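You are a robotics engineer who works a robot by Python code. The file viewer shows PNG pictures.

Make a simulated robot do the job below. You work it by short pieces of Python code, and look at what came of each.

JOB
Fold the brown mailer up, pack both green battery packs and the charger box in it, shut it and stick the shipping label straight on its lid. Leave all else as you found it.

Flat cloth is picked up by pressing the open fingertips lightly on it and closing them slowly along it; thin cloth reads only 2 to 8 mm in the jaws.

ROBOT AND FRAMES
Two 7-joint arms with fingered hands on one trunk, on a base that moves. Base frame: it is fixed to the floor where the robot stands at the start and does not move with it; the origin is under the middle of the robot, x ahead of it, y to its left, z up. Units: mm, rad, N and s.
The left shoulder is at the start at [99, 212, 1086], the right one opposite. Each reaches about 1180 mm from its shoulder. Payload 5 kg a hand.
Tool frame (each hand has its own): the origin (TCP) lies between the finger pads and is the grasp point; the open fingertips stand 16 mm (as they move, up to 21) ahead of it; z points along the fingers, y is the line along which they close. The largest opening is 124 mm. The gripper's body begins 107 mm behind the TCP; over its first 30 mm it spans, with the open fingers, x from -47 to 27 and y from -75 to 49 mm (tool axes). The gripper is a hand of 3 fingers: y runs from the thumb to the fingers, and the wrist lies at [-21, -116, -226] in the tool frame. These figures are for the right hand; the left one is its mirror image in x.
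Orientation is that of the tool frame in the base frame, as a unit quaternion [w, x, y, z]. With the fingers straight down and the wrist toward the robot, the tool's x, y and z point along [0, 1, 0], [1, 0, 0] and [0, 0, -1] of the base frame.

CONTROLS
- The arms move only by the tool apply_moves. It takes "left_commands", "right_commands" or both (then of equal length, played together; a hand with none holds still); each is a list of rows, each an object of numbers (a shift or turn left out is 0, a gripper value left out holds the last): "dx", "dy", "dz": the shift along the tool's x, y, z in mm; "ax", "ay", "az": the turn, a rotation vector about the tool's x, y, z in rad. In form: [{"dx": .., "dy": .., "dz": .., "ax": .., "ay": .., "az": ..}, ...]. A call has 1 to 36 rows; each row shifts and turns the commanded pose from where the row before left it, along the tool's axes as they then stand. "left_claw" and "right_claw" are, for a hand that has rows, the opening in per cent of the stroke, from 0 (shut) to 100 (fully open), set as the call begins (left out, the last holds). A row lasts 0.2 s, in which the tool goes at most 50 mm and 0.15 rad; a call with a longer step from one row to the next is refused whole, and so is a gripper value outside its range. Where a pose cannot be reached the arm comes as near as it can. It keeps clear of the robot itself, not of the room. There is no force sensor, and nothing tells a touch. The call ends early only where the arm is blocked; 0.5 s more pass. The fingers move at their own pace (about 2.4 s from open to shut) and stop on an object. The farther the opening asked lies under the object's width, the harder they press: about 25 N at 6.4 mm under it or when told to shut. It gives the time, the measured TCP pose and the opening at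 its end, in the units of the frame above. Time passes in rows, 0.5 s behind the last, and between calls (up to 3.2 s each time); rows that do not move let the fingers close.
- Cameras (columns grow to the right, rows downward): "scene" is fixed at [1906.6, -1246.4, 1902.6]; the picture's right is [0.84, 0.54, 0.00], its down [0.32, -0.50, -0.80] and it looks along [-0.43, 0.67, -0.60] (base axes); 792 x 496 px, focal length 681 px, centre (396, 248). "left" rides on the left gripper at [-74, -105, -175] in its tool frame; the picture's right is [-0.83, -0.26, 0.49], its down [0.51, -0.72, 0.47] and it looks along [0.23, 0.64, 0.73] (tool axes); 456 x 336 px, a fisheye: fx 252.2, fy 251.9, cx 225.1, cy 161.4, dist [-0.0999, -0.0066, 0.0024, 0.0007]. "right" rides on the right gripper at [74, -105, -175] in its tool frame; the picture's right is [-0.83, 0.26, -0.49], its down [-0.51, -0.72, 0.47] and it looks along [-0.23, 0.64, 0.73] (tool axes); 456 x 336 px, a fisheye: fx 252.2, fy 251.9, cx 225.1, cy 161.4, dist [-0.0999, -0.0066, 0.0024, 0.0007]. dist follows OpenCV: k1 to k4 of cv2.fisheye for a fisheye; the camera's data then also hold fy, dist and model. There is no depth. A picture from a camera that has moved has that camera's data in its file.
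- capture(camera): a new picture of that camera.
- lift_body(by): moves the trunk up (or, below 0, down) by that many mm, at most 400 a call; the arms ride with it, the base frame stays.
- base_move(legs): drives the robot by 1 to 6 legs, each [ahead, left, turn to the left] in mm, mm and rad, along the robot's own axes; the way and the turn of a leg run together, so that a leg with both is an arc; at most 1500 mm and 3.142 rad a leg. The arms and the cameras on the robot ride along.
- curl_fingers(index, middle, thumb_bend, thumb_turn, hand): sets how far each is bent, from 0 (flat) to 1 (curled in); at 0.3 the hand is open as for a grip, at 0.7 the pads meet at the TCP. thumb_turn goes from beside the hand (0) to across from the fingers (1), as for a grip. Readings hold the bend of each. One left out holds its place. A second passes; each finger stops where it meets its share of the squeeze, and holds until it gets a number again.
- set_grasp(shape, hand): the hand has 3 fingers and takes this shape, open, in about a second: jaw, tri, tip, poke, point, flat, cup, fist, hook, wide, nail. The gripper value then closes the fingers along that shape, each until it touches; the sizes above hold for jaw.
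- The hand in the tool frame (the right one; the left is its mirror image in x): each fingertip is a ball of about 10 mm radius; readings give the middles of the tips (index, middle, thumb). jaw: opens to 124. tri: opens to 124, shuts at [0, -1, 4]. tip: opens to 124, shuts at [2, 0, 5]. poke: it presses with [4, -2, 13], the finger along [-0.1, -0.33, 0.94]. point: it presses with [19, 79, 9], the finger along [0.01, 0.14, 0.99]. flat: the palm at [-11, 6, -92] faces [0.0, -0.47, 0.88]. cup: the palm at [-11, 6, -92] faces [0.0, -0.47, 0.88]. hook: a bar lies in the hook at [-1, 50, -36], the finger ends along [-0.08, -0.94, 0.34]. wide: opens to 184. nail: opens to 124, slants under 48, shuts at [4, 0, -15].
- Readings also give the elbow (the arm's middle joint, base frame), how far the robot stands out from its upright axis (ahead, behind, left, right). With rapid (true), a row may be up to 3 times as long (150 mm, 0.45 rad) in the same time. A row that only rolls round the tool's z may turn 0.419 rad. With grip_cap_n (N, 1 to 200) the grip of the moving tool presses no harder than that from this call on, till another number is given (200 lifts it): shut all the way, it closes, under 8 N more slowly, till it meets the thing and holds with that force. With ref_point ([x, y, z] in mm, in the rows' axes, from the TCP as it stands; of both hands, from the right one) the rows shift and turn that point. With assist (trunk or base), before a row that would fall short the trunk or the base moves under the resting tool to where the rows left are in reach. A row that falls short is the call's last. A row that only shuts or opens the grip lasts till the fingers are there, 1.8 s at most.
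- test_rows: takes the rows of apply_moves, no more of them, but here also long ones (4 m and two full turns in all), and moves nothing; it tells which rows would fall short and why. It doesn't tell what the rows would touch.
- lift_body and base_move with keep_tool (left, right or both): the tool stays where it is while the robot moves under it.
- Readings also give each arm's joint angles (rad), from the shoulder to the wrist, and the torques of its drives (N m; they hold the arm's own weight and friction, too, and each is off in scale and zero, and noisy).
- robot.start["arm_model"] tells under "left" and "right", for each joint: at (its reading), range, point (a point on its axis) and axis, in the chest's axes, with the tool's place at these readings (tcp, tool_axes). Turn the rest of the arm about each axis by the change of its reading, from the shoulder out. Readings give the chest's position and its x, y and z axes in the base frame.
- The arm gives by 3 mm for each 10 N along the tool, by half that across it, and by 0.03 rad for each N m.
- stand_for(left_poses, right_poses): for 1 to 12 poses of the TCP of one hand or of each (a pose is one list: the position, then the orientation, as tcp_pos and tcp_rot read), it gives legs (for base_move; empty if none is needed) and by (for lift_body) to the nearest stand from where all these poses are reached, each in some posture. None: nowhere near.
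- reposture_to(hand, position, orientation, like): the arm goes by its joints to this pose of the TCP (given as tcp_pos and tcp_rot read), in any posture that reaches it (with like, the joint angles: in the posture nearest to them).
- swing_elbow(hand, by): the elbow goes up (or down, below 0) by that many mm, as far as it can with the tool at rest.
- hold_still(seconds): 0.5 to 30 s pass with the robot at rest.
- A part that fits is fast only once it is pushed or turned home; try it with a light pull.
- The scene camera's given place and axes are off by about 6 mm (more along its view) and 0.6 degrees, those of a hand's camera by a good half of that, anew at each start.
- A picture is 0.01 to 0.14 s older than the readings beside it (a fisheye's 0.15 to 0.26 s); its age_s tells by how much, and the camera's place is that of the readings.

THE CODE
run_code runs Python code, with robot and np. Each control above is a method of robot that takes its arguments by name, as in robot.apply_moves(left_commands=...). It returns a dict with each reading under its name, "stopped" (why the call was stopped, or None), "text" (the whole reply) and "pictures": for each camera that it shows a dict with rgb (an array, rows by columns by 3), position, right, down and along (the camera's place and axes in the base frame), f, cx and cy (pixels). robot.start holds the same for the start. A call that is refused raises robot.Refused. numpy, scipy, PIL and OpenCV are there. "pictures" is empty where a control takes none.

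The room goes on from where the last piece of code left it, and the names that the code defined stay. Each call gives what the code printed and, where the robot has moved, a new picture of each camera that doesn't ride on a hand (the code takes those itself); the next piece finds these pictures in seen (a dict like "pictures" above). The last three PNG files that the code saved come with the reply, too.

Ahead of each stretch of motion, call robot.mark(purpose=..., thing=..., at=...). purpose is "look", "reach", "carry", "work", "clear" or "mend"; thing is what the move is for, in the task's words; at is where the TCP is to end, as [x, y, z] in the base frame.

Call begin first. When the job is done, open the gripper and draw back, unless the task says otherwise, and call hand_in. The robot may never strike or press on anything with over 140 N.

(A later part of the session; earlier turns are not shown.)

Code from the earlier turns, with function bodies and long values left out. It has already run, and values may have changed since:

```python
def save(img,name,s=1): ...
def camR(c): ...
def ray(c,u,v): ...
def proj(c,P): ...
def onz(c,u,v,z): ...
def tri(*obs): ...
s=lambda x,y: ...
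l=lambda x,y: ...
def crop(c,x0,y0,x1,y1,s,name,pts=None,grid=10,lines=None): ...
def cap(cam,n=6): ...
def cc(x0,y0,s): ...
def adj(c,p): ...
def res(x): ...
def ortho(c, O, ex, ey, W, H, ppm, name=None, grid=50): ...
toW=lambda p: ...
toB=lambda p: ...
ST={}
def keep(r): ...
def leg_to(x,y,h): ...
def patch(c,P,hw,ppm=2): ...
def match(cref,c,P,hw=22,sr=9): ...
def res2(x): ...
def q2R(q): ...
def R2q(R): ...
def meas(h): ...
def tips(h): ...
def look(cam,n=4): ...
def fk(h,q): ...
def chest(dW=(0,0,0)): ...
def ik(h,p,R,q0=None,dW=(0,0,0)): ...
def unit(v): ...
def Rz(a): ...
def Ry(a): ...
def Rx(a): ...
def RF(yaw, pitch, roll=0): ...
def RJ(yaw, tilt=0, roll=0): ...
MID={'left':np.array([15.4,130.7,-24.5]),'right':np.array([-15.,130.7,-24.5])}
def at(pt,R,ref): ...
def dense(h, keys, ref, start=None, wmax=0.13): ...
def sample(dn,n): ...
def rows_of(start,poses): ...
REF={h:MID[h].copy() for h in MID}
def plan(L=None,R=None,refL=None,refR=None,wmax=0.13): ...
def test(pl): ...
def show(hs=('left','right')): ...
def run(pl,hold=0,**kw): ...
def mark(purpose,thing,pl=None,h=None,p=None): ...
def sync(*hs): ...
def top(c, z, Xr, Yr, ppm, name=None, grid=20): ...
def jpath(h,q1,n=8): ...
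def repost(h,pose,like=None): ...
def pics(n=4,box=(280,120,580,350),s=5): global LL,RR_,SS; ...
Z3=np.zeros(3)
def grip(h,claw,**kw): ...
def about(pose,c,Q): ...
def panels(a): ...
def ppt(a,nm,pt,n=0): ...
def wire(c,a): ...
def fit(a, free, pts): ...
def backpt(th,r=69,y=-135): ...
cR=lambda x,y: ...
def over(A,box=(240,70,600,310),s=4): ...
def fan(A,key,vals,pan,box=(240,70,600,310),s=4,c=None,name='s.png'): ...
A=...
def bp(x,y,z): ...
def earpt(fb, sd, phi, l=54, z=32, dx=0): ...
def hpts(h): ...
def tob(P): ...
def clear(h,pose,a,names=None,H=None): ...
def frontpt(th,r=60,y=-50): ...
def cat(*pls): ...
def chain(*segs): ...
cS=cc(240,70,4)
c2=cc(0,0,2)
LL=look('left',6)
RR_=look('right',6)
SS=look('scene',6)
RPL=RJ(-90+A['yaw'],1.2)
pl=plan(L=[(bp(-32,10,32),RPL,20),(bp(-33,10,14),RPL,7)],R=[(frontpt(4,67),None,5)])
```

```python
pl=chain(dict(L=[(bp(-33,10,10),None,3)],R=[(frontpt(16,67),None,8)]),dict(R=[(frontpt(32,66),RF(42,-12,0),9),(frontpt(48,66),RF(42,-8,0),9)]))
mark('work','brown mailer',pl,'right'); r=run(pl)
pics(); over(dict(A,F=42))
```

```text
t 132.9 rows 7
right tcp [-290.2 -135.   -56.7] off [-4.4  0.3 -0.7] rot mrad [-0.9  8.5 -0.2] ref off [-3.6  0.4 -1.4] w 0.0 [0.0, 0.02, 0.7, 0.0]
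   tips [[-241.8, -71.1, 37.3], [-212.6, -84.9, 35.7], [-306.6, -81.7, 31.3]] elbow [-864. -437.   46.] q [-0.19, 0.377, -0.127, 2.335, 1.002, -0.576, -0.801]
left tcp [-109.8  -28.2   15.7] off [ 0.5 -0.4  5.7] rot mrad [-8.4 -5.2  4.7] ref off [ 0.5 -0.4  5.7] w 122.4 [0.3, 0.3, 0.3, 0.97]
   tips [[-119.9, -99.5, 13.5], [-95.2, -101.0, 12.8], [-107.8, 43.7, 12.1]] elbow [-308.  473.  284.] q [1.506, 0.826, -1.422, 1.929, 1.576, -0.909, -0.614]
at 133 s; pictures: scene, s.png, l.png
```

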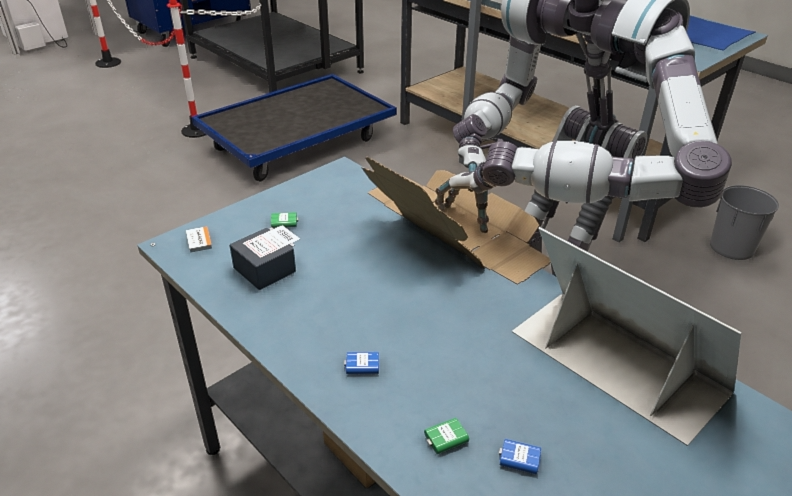

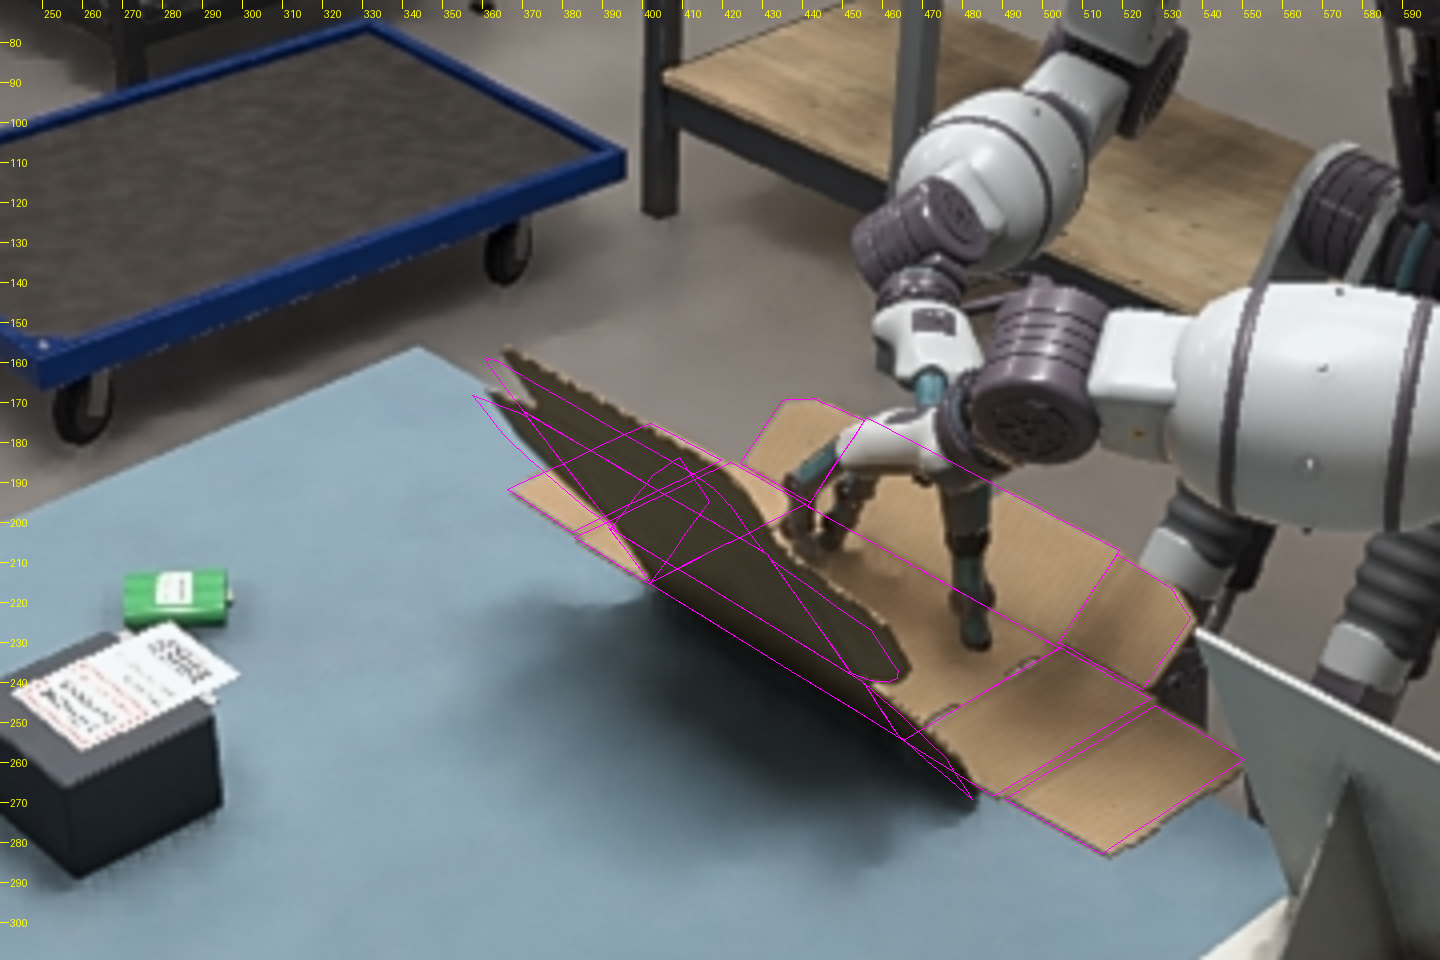

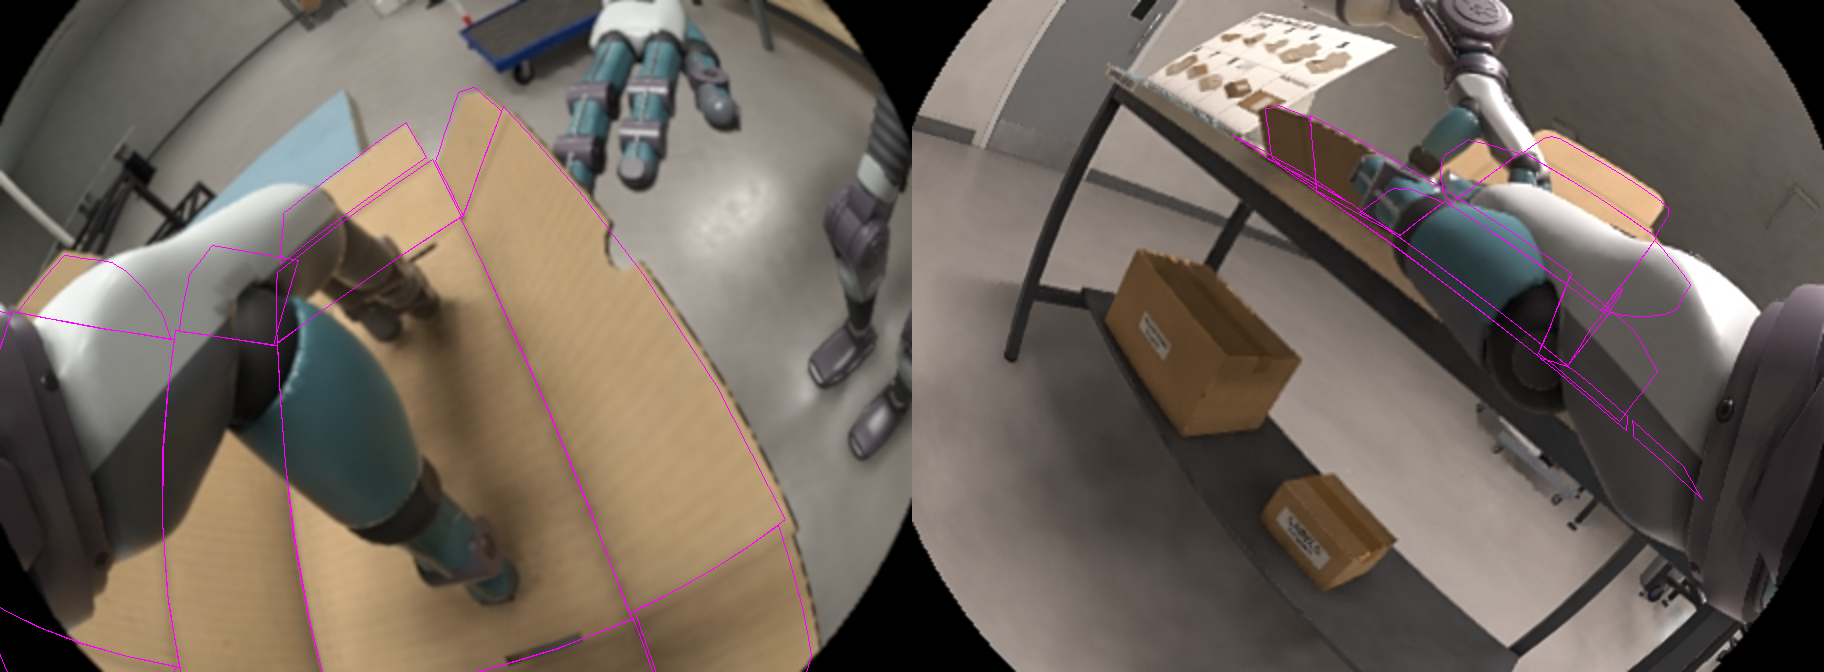

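```python
pl=plan(R=[(frontpt(th,65),RF(42,p,0),12) for th,p in[(66,-2),(84,4),(102,10)]]); mark('work','brown mailer',pl); r=run(pl); show(['left'])
pics(); over(dict(A,F=96))
```

```text
t 134.7 rows 6
right tcp [-252.5 -155.9    2.2] off [-2.8 -2.3  0.6] rot mrad [ 2.6 -1.7  5.4] ref off [-3.3 -1.9  1. ] w 0.0 [0.0, 0.0, 0.7, 0.0]
   tips [[-186.6, -74.9, 68.2], [-155.6, -86.7, 71.2], [-250.8, -85.5, 78.9]] elbow [-752. -412.  -12.] q [0.082, 0.309, -0.094, 2.468, 0.667, -1.192, -0.384]
left tcp [-109.8  -28.1   16.7] off [ 0.5 -0.3  6.7] rot mrad [-4.1 -6.1  5.9] ref off [ 0.5 -0.3  6.7] w 112.6 [0.3, 0.3, 0.38, 0.97]
   tips [[-119.8, -99.4, 14.2], [-95.1, -101.8, 14.7], [-109.3, 43.3, 12.7]] elbow [-313.  475.  286.] q [1.51, 0.826, -1.424, 1.929, 1.573, -0.913, -0.611]
at 135 s; pictures: scene, s.png, l.png
```

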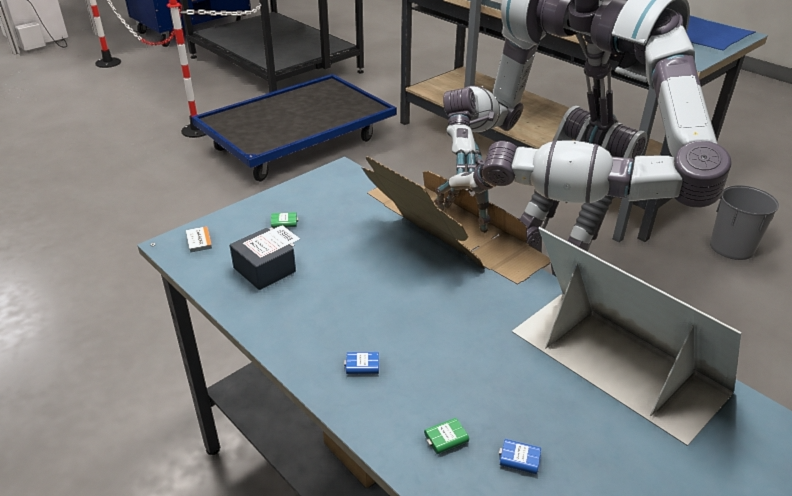

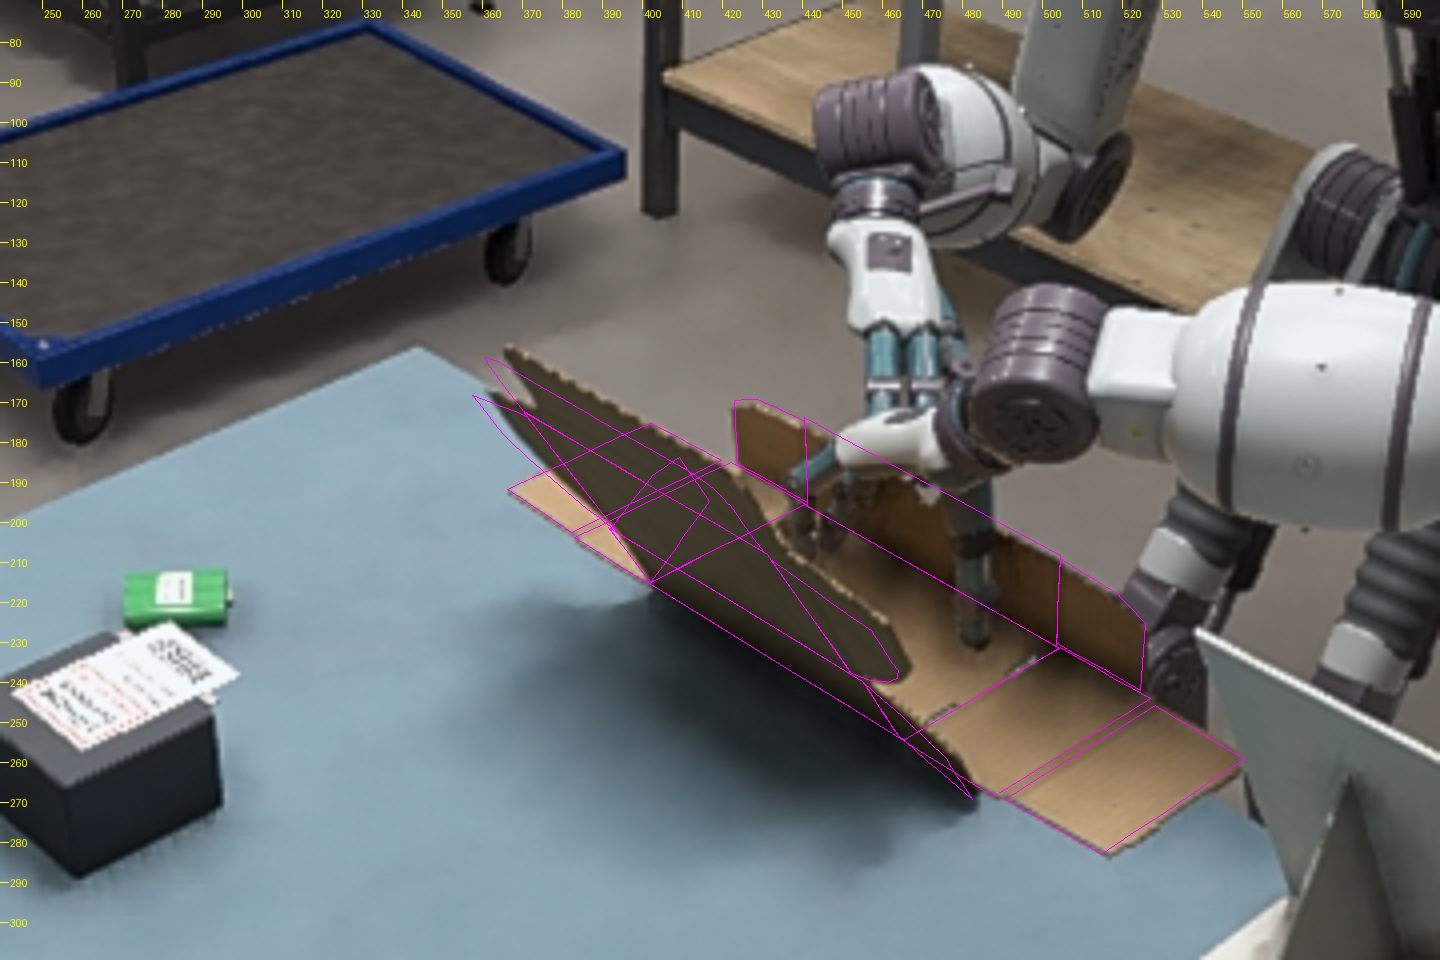

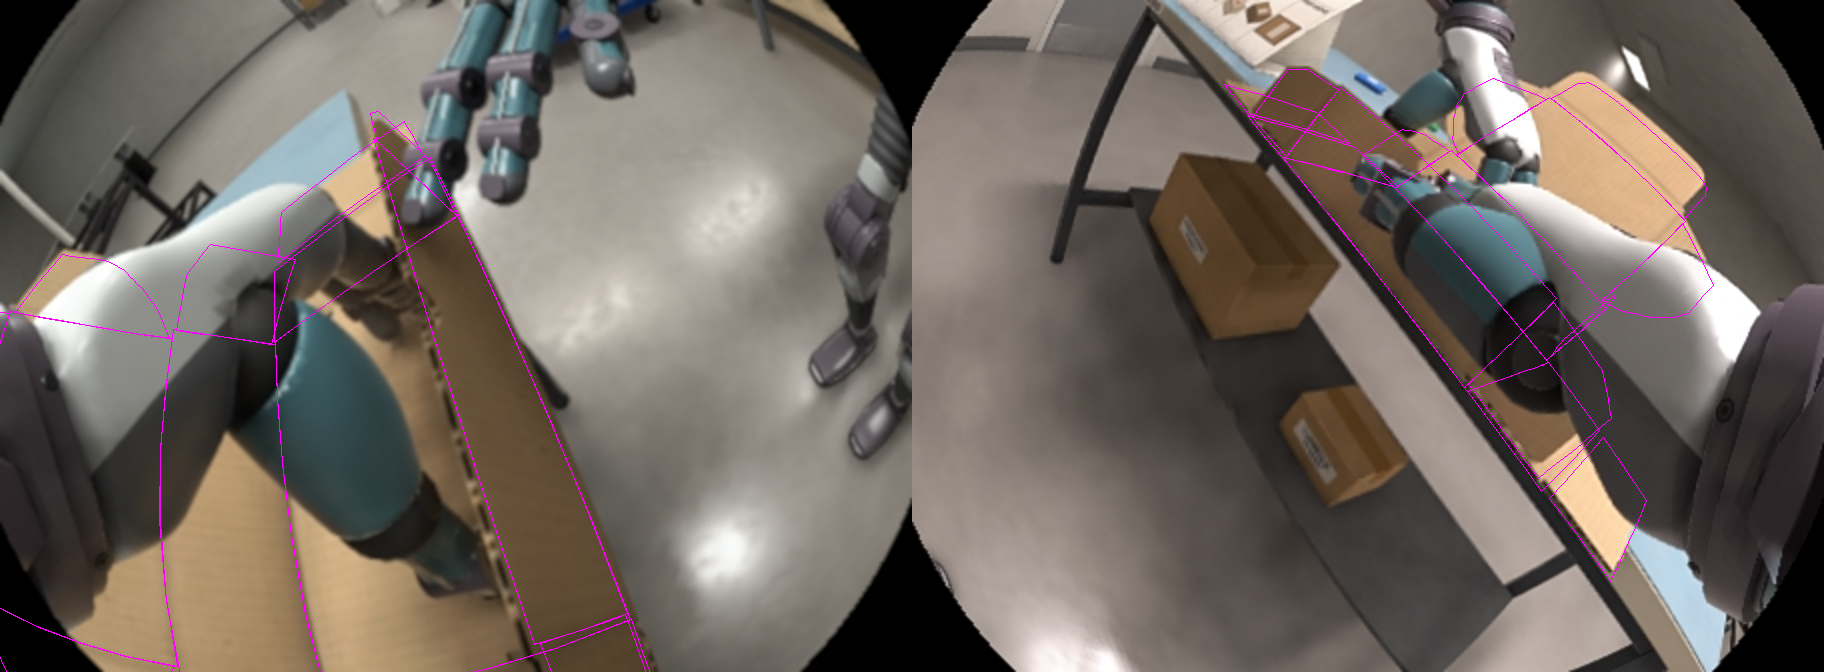

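```python
pl=chain(dict(R=[(frontpt(th,62,-45),RF(45,p,0),22) for th,p in[(70,4),(38,0)]]))
mark('work','brown mailer',pl); r=run(pl)
pl=plan(L=[(bp(-31,12,28),None,12),(bp(18,36,30),None,20),(bp(22,38,24),None,8)]); mark('reach','brown mailer',pl); r=run(pl,left_claw=70)
print(ST['left_fingertips'])
```

```text
t 137.2 rows 4
right tcp [-297.1 -143.4  -54.9] off [-2.1 -0.3 -0.3] rot mrad [4.3 9.8 2.4] ref off [-1.4 -0.5 -0.9] w 0.0 [0.0, 0.0, 0.7, 0.0]
   tips [[-243.6, -68.7, 27.5], [-212.0, -80.2, 27.9], [-307.9, -83.1, 29.3]] elbow [-851. -430.   36.] q [-0.15, 0.36, -0.094, 2.381, 0.89, -0.796, -0.682]
t 138.9 rows 6
left tcp [-53.6  -0.   26.6] off [1.1 1.  2.6] rot mrad [0.9 0.1 3.1] ref off [1.1 1.  2.6] w 84.5 [0.42, 0.42, 0.43, 0.99]
   tips [[-63.8, -52.0, 23.0], [-40.4, -54.3, 22.6], [-52.5, 53.0, 22.4]] elbow [-302.  467.  289.] q [1.539, 0.806, -1.391, 1.787, 1.693, -0.976, -0.757]
[[-9.1, 52.1, 4.6], [14.3, 53.9, 5.1], [0.0, -53.1, 3.1]]
at 139 s; pictures: scene
```

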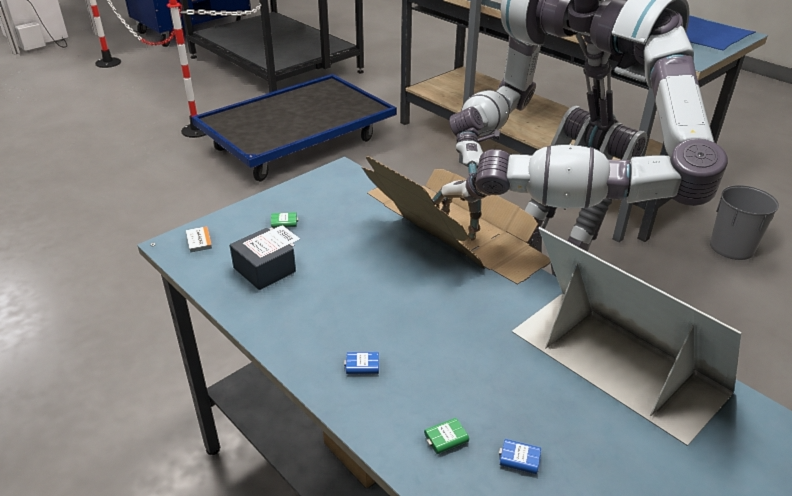

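```python
pl=chain(dict(L=[(bp(22,38,9),None,7)]),dict(R=[(frontpt(th,r_,-42),RF(48,p,0),15) for th,p,r_ in[(60,3,63),(85,10,62),(110,18,60),(128,23,60),(143,27,60)]]))
test(pl); mark('work','brown mailer',pl,'right'); r=run(pl)
pics(); over(dict(A,F=136))
```

```text
11 rows: every row is in reach
left fingertips at the last pose, as now bent (base frame): [[1216.0, 123.0, 857.0], [1208.0, 100.0, 857.0], [1315.0, 86.0, 856.0]]
right fingertips at the last pose, as now bent (base frame): [[1221.0, 206.0, 900.0], [1202.0, 179.0, 894.0], [1222.0, 267.0, 927.0]]
t 141.6 rows 11
right tcp [-215.9 -167.8   19.4] off [-3.5 -1.4  1.6] rot mrad [ 7.6 -4.3 12.7] ref off [-4.7 -0.4  2.7] w 0.0 [0.0, 0.0, 0.7, 0.0]
   tips [[-149.8, -69.0, 53.0], [-117.6, -77.2, 49.9], [-208.9, -82.7, 79.0]] elbow [-601. -452.   -5.] q [0.424, 0.408, -0.232, 2.374, 0.703, -1.58, -0.229]
left tcp [-53.6  -0.7  19.1] off [ 1.1  0.4 10.1] rot mrad [11.9 -8.6  1.9] ref off [ 1.1  0.4 10.1] w 89.2 [0.42, 0.42, 0.4, 0.99]
   tips [[-63.8, -53.2, 14.8], [-38.4, -53.9, 13.9], [-51.8, 54.0, 14.7]] elbow [-300.  464.  289.] q [1.529, 0.798, -1.398, 1.78, 1.67, -0.97, -0.754]
at 142 s; pictures: scene, s.png, l.png
```

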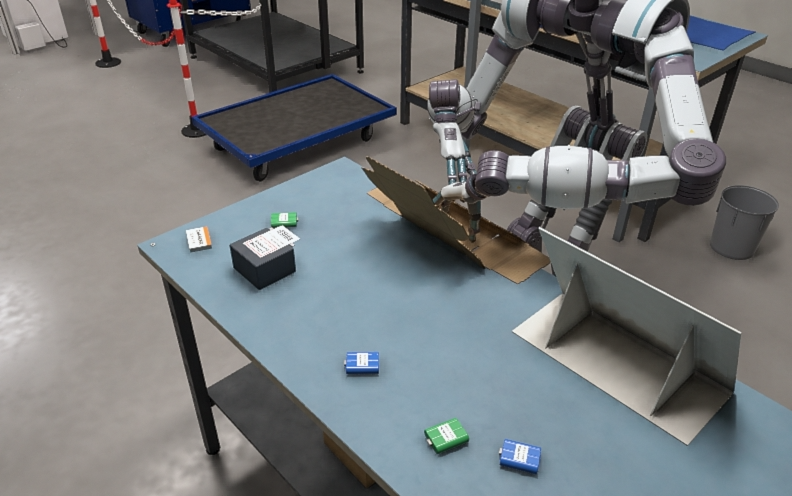

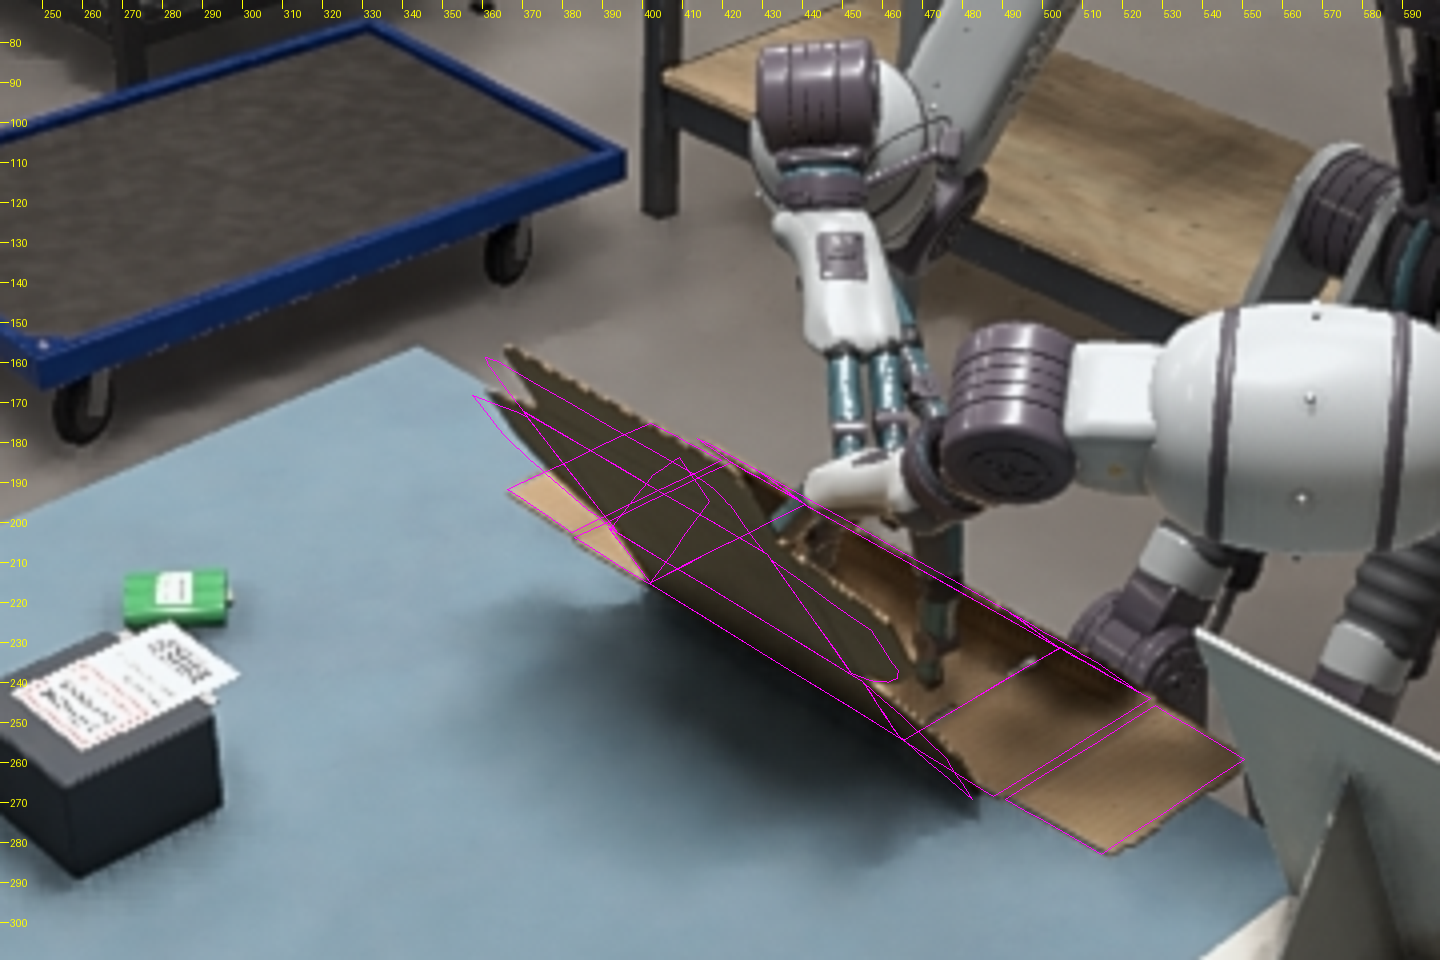

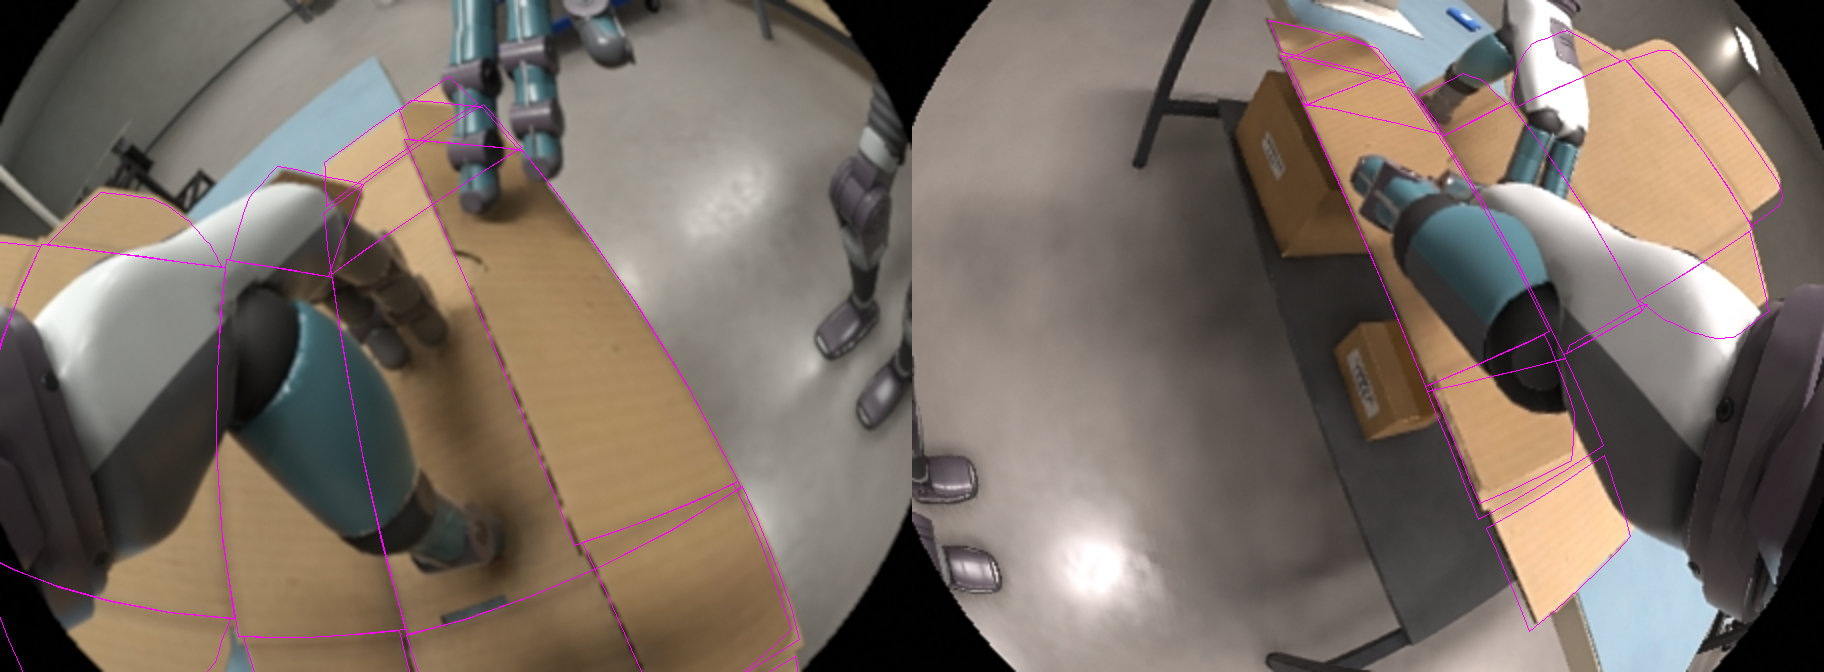

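```python
pl=plan(R=[(frontpt(148,60,-42),None,6)],L=[(bp(22,38,11),None,3)]); r=run(pl)
r=keep(robot.hold_still(seconds=12))
keys=[(frontpt(115,58,-55),RF(50,21,15),20),(frontpt(85,52,-85),RF(54,17,40),25),(bp(-112,-140,34),RF(58,15,68),25),(bp(-104,-170,27),RF(60,15,88),20)]
pl=plan(R=keys); test(pl); mark('reach','brown mailer',pl); r=run(pl)
pics(); over(dict(A,F=82))
```

```text
t 142.3 rows 1
left tcp [-53.7  -0.4  19. ] off [1.  0.7 8. ] rot mrad [ 8.8 -6.1  1.9] ref off [1.  0.7 8. ] w 86.8 [0.42, 0.42, 0.42, 0.99]
   tips [[-63.9, -52.9, 14.9], [-38.5, -53.6, 13.9], [-51.9, 54.3, 14.4]] elbow [-300.  462.  289.] q [1.527, 0.799, -1.395, 1.78, 1.674, -0.969, -0.757]
right tcp [-212.  -165.9   16. ] off [-3.4  0.6  2. ] rot mrad [ 14.4 -11.8  12.6] ref off [-4.9  1.4  4.4] w 0.0 [0.0, 0.0, 0.7, 0.0]
   tips [[-146.2, -67.3, 50.8], [-113.9, -76.4, 47.9], [-205.5, -81.2, 76.3]] elbow [-601. -455.   -4.] q [0.421, 0.408, -0.23, 2.365, 0.703, -1.56, -0.237]
12 rows: every row is in reach
right fingertips at the last pose, as now bent (base frame): [[1094.0, 284.0, 910.0], [1097.0, 279.0, 876.0], [1061.0, 315.0, 958.0]]
t 157.2 rows 12
right tcp [-308.7 -248.8   65.3] off [-2.  -0.5 -0.2] rot mrad [ 7.5  1.9 -2.3] ref off [-2.  -0.5 -0.1] w 0.0 [0.0, 0.0, 0.7, 0.0]
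   tips [[-191.5, -210.2, 59.8], [-191.8, -204.1, 26.3], [-213.7, -249.1, 108.2]] elbow [-714. -451.   -8.] q [0.175, 0.363, 0.278, 2.049, 1.77, -1.66, 0.391]
at 157 s; pictures: scene, s.png, l.png
```

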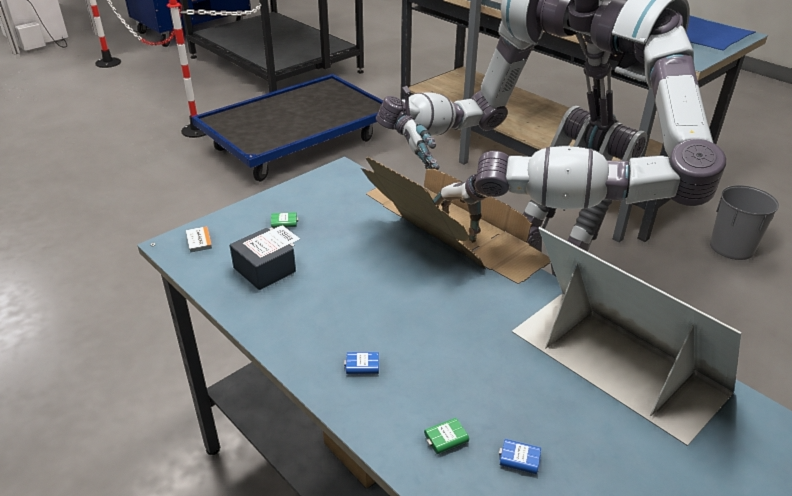

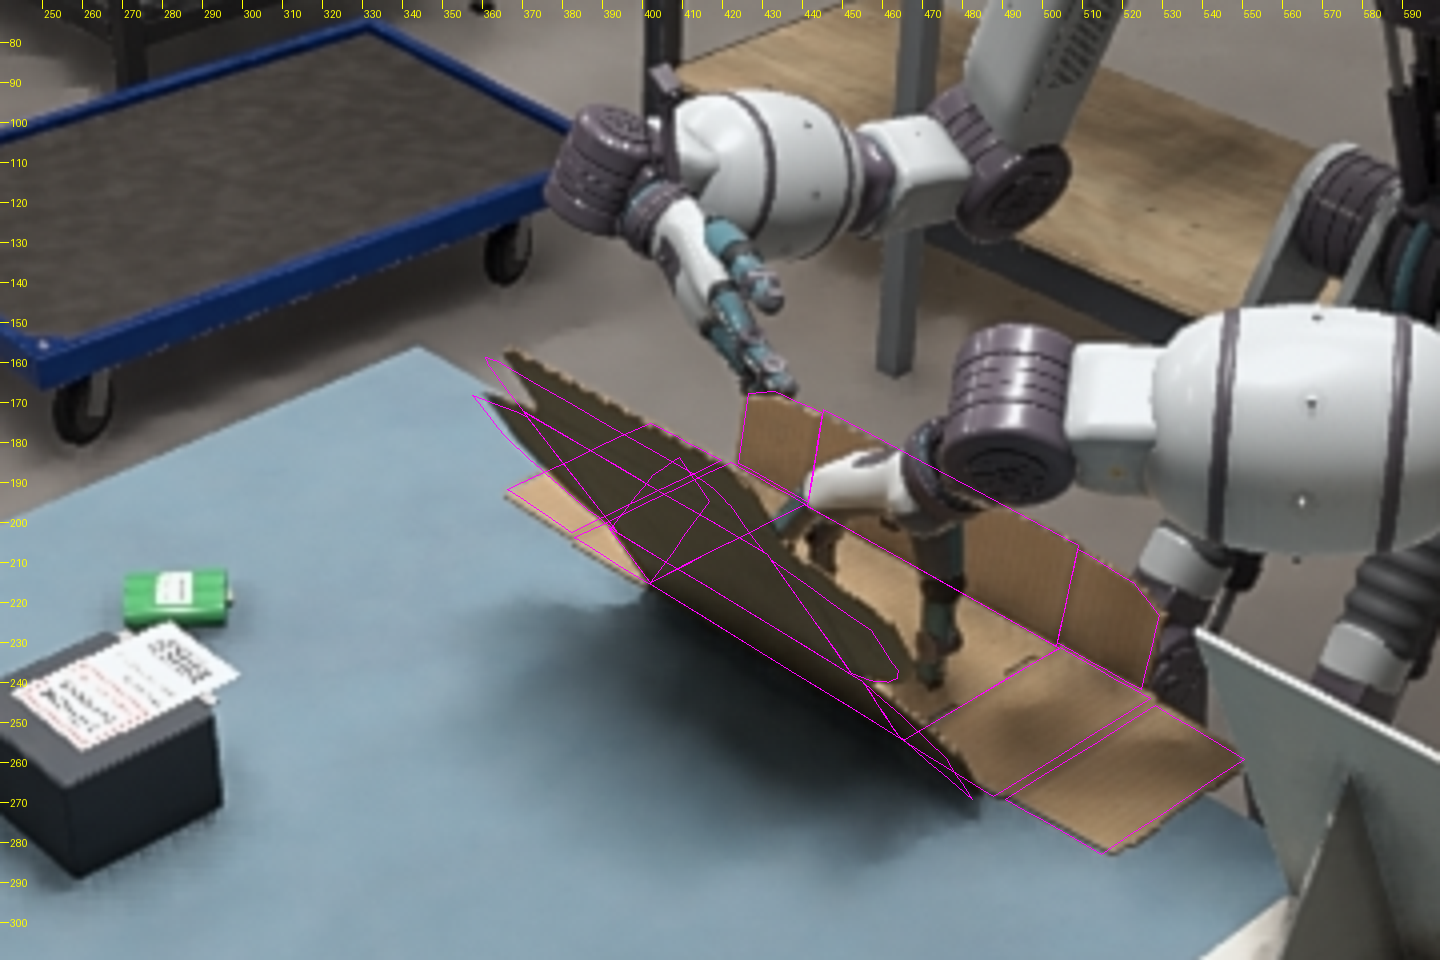

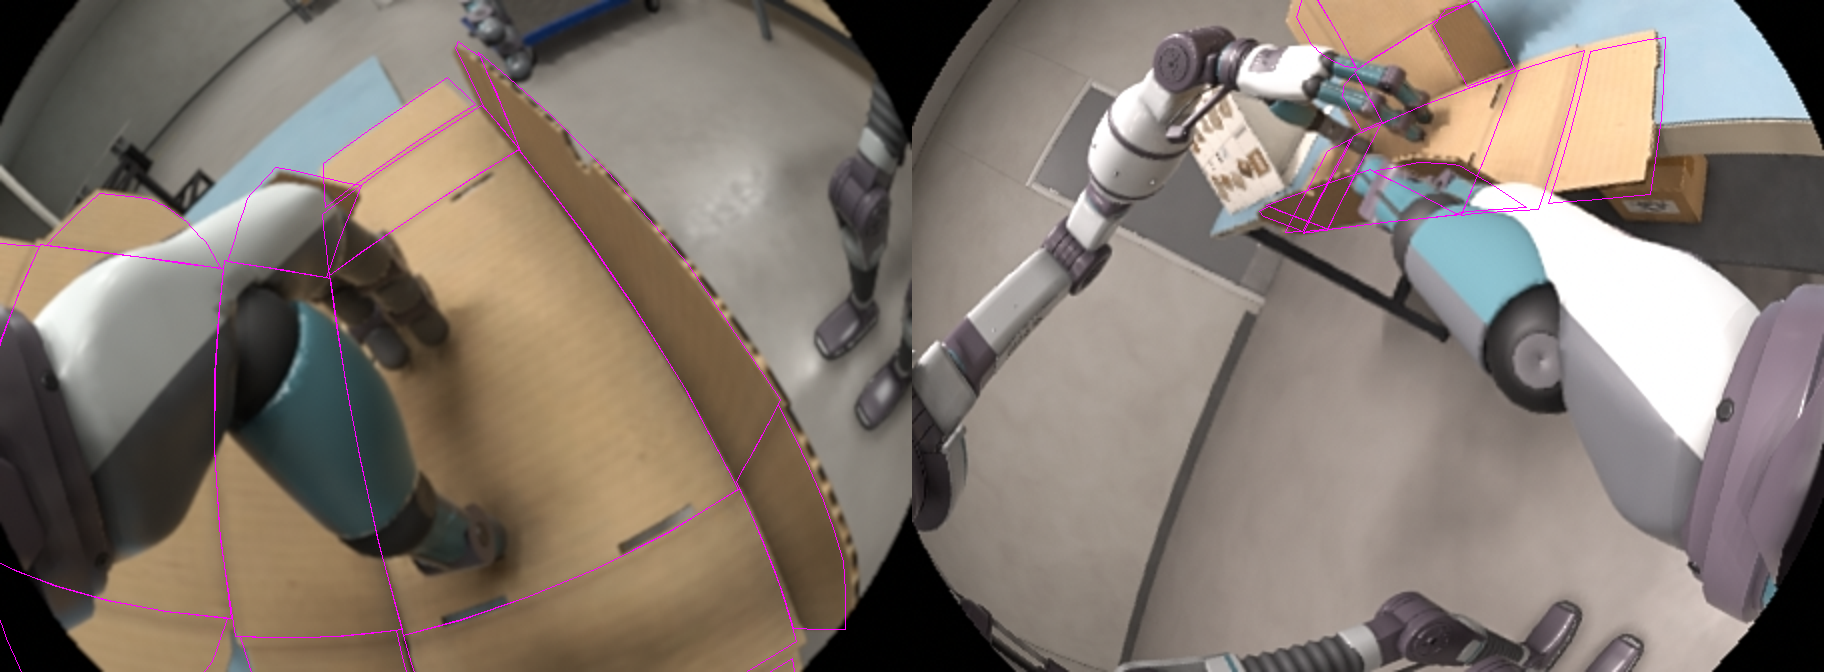

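```python
A=fit(dict(A,F=81,B=60),['x','y','yaw'],[(LL,c2(657,527),'base',(-40,114)),(LL,c2(474,610),'base',(40,114)),(LL,c2(472,186),'base',(-40,-114)),(RR_,c2(1655-912,32),'IR',(74,70.5)),(RR_,c2(1496-912,97),'base',(40,-114)),(SS,cS(503,496),'IR',(74,70.5)),(SS,cS(1110,854),'IL',(74,-70.5))])
keys=[(earpt(-1,-1,ph,z=25,dx=dx),RF(yw,15,88),16) for ph,dx,yw in[(0,3,62),(30,1,68),(60,0,76),(90,1,84),(120,3,90),(146,6,94)]]
pl=plan(R=keys); test(pl)
for ps in pl['right'][::3]+[pl['right'][-1]]: print(clear('right',ps,dict(A,FR=140),['BR','OR','F','DR','base']))
mark('work','brown mailer',pl); r=run(pl)
r=keep(robot.hold_still(seconds=3.5))
pics(); over(dict(A,FR=143,F=75))
```

```text
{'x': -76.9, 'y': -35.4, 'yaw': -0.1} px 2.5
11 rows: every row is in reach
right fingertips at the last pose, as now bent (base frame): [[1165.0, 195.0, 908.0], [1170.0, 198.0, 874.0], [1120.0, 203.0, 956.0]]
{'base': (48, 0), 'F': (44, 0), 'BR': (109, 0), 'DR': (212, 0), 'OR': (19, 0)}
{'base': (42, 0), 'F': (46, 0), 'BR': (69, 0), 'DR': (170, 0), 'OR': (14, 0)}
{'base': (17, 0), 'F': (47, 3), 'BR': (31, 0), 'DR': (137, 0), 'OR': (14, 0)}
{'base': (14, 0), 'F': (36, 3), 'BR': (35, 1), 'DR': (139, 1), 'OR': (25, 1)}
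{'base': (14, 0), 'F': (26, 3), 'BR': (42, 1), 'DR': (143, 12), 'OR': (25, 1)}
t 159.9 rows 11
right tcp [-198.  -217.6   63.8] off [-2.  -0.6  0.3] rot mrad [ 1.8  3.2 -4. ] ref off [-1.7 -0.9  0.2] w 0.0 [0.0, 0.0, 0.7, 0.0]
   tips [[-122.2, -120.3, 58.2], [-116.3, -113.3, 26.0], [-119.1, -164.8, 106.7]] elbow [-465. -532.   75.] q [0.787, 0.6, -0.424, 1.562, 2.033, -1.787, 0.157]
at 163 s; pictures: scene, s.png, l.png
```

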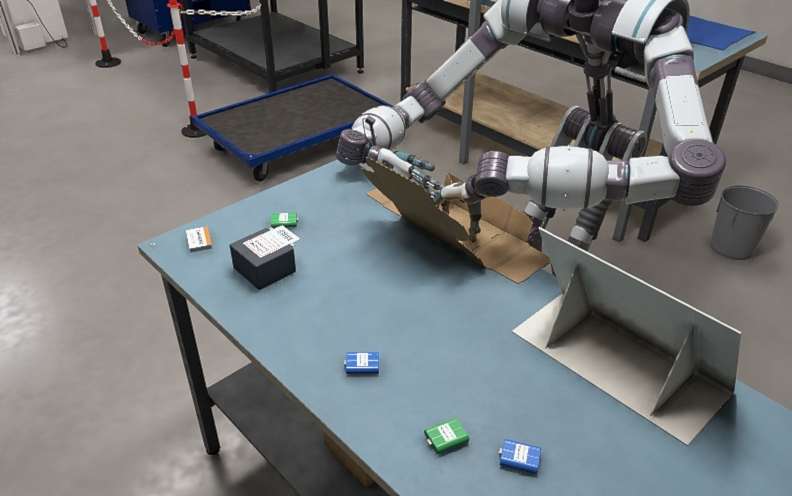

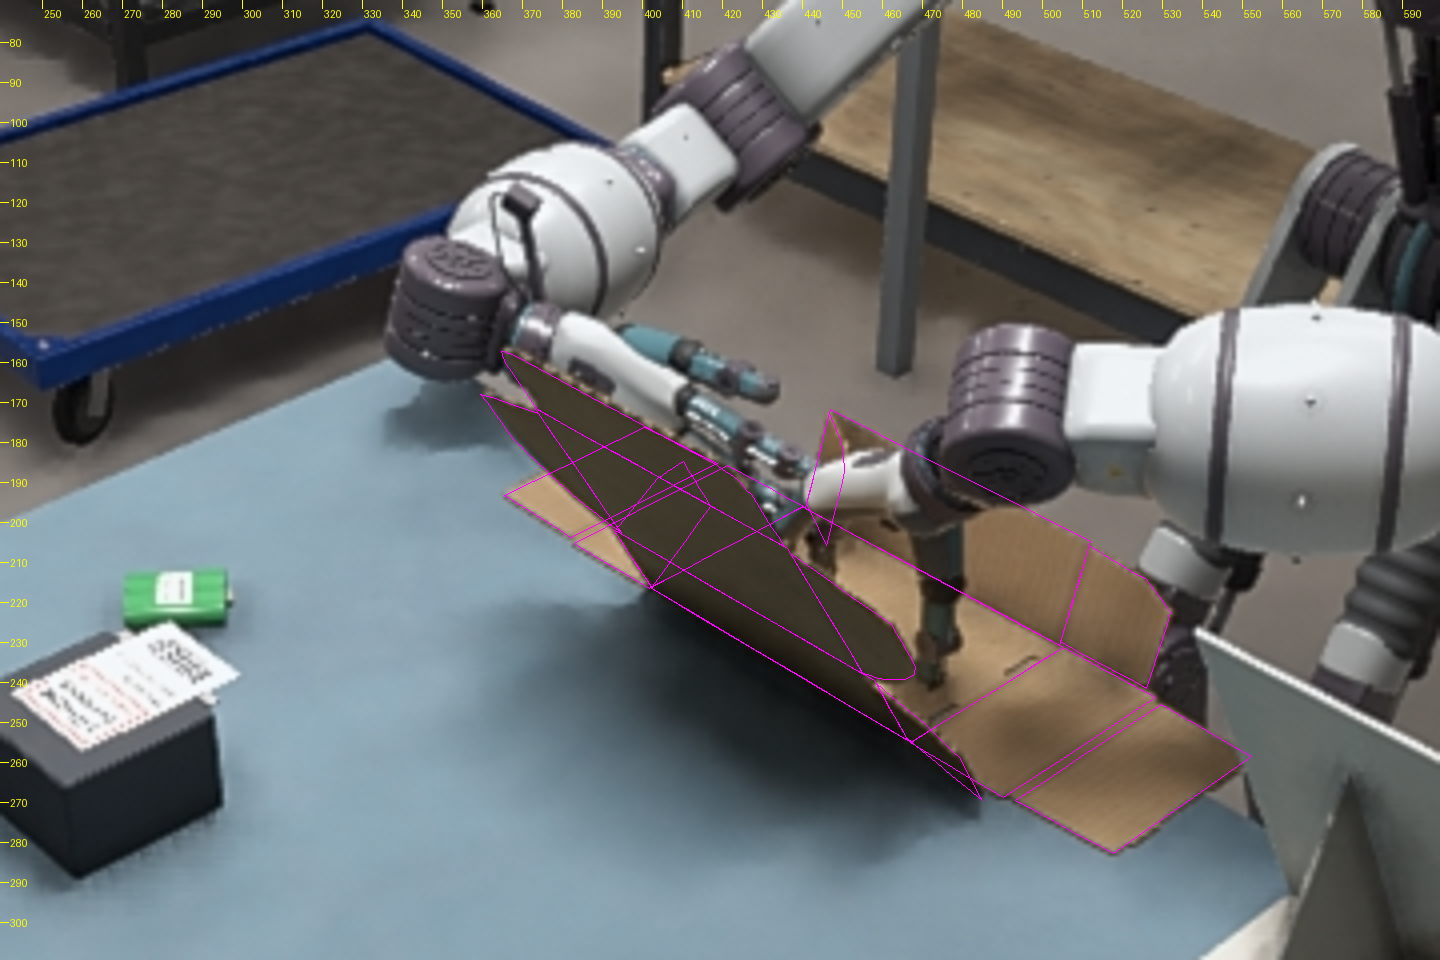

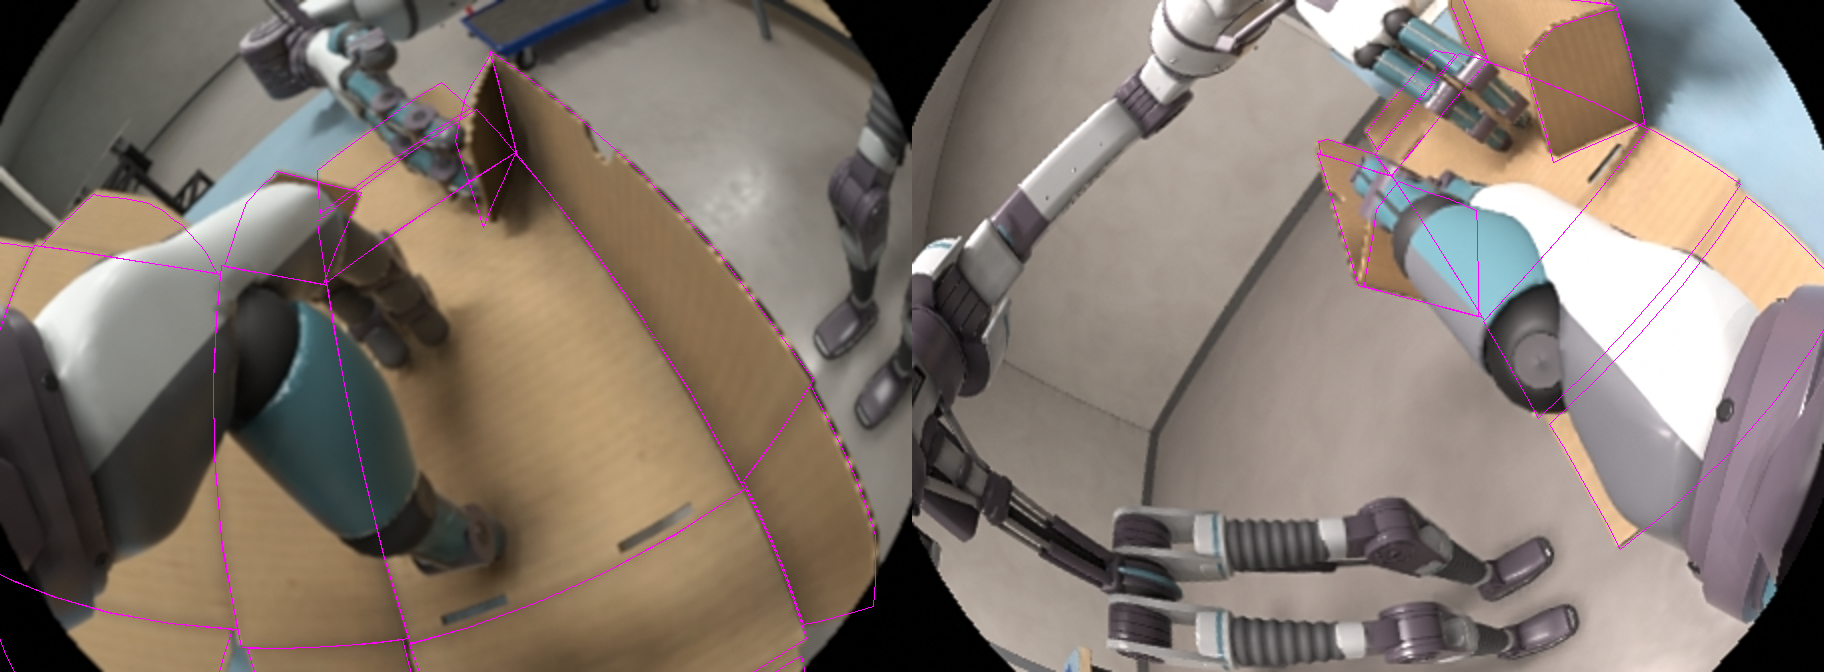

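```python
RPL=RJ(-90,1.2,0)
segs=[dict(R=[(earpt(-1,-1,112,z=25,dx=3),RF(90,15,88),22),(bp(-18,-165,28),RF(86,15,88),28)]),
      dict(R=[(bp(40,-182,30),RF(85,15,88),40),(bp(140,-178,30),RF(85,15,88),40),(bp(156,-140,29),RF(86,15,88),30),(bp(152,-102,28),RF(87,15,88),25)],
           L=[(bp(21,40,27),None,12),(bp(10,72,27),RPL,16),(bp(8,75,11),RPL,8)]),
      dict(R=[(bp(120,-98,28),RF(88,15,88),14),(bp(90,-98,28),RF(89,15,88),10)])]
pl=chain(*segs); test(pl)
for ps in pl['right'][:16:2]: print(tob(ps[0]+ps[1]@MID['right']),clear('right',ps,dict(A,FR=90,F=75),['BR','FR','B','DR','lid']))
```

```text
17 rows: every row is in reach
left fingertips at the last pose, as now bent (base frame): [[1257.0, 126.0, 859.0], [1251.0, 102.0, 859.0], [1359.0, 91.0, 859.0]]
right fingertips at the last pose, as now bent (base frame): [[1114.0, 72.0, 910.0], [1118.0, 68.0, 877.0], [1070.0, 83.0, 958.0]]
[-30.3 -94.7  25. ] {'B': (99, 0), 'FR': (7, 3), 'BR': (36, 1), 'lid': (137, 1), 'DR': (138, 1)}
[ -19.4 -139.8   26.3] {'B': (91, 0), 'FR': (12, 0), 'BR': (29, 0), 'lid': (132, 0), 'DR': (134, 0)}
[  19.3 -179.1   29.6] {'B': (78, 0), 'FR': (57, 0), 'BR': (45, 0), 'lid': (113, 0), 'DR': (110, 3)}
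[  98.9 -180.9   30. ] {'B': (53, 0), 'FR': (113, 0), 'BR': (53, 0), 'lid': (68, 3), 'DR': (47, 3)}
[ 153.9 -153.6   29.4] {'B': (41, 3), 'FR': (155, 3), 'BR': (42, 3), 'lid': (46, 3), 'DR': (14, 6)}
[ 152. -102.   28.] {'B': (20, 3), 'FR': (148, 3), 'BR': (23, 3), 'lid': (17, 3), 'DR': (-11, 6)}
[127.5 -98.4  28. ] {'B': (-4, 3), 'FR': (125, 3), 'BR': (5, 3), 'lid': (-4, 3), 'DR': (-1, 3)}
[107.7 -98.   28. ] {'B': (-2, 3), 'FR': (106, 3), 'BR': (4, 3), 'lid': (3, 3), 'DR': (5, 3)}
at 163 s; pictures: scene
```

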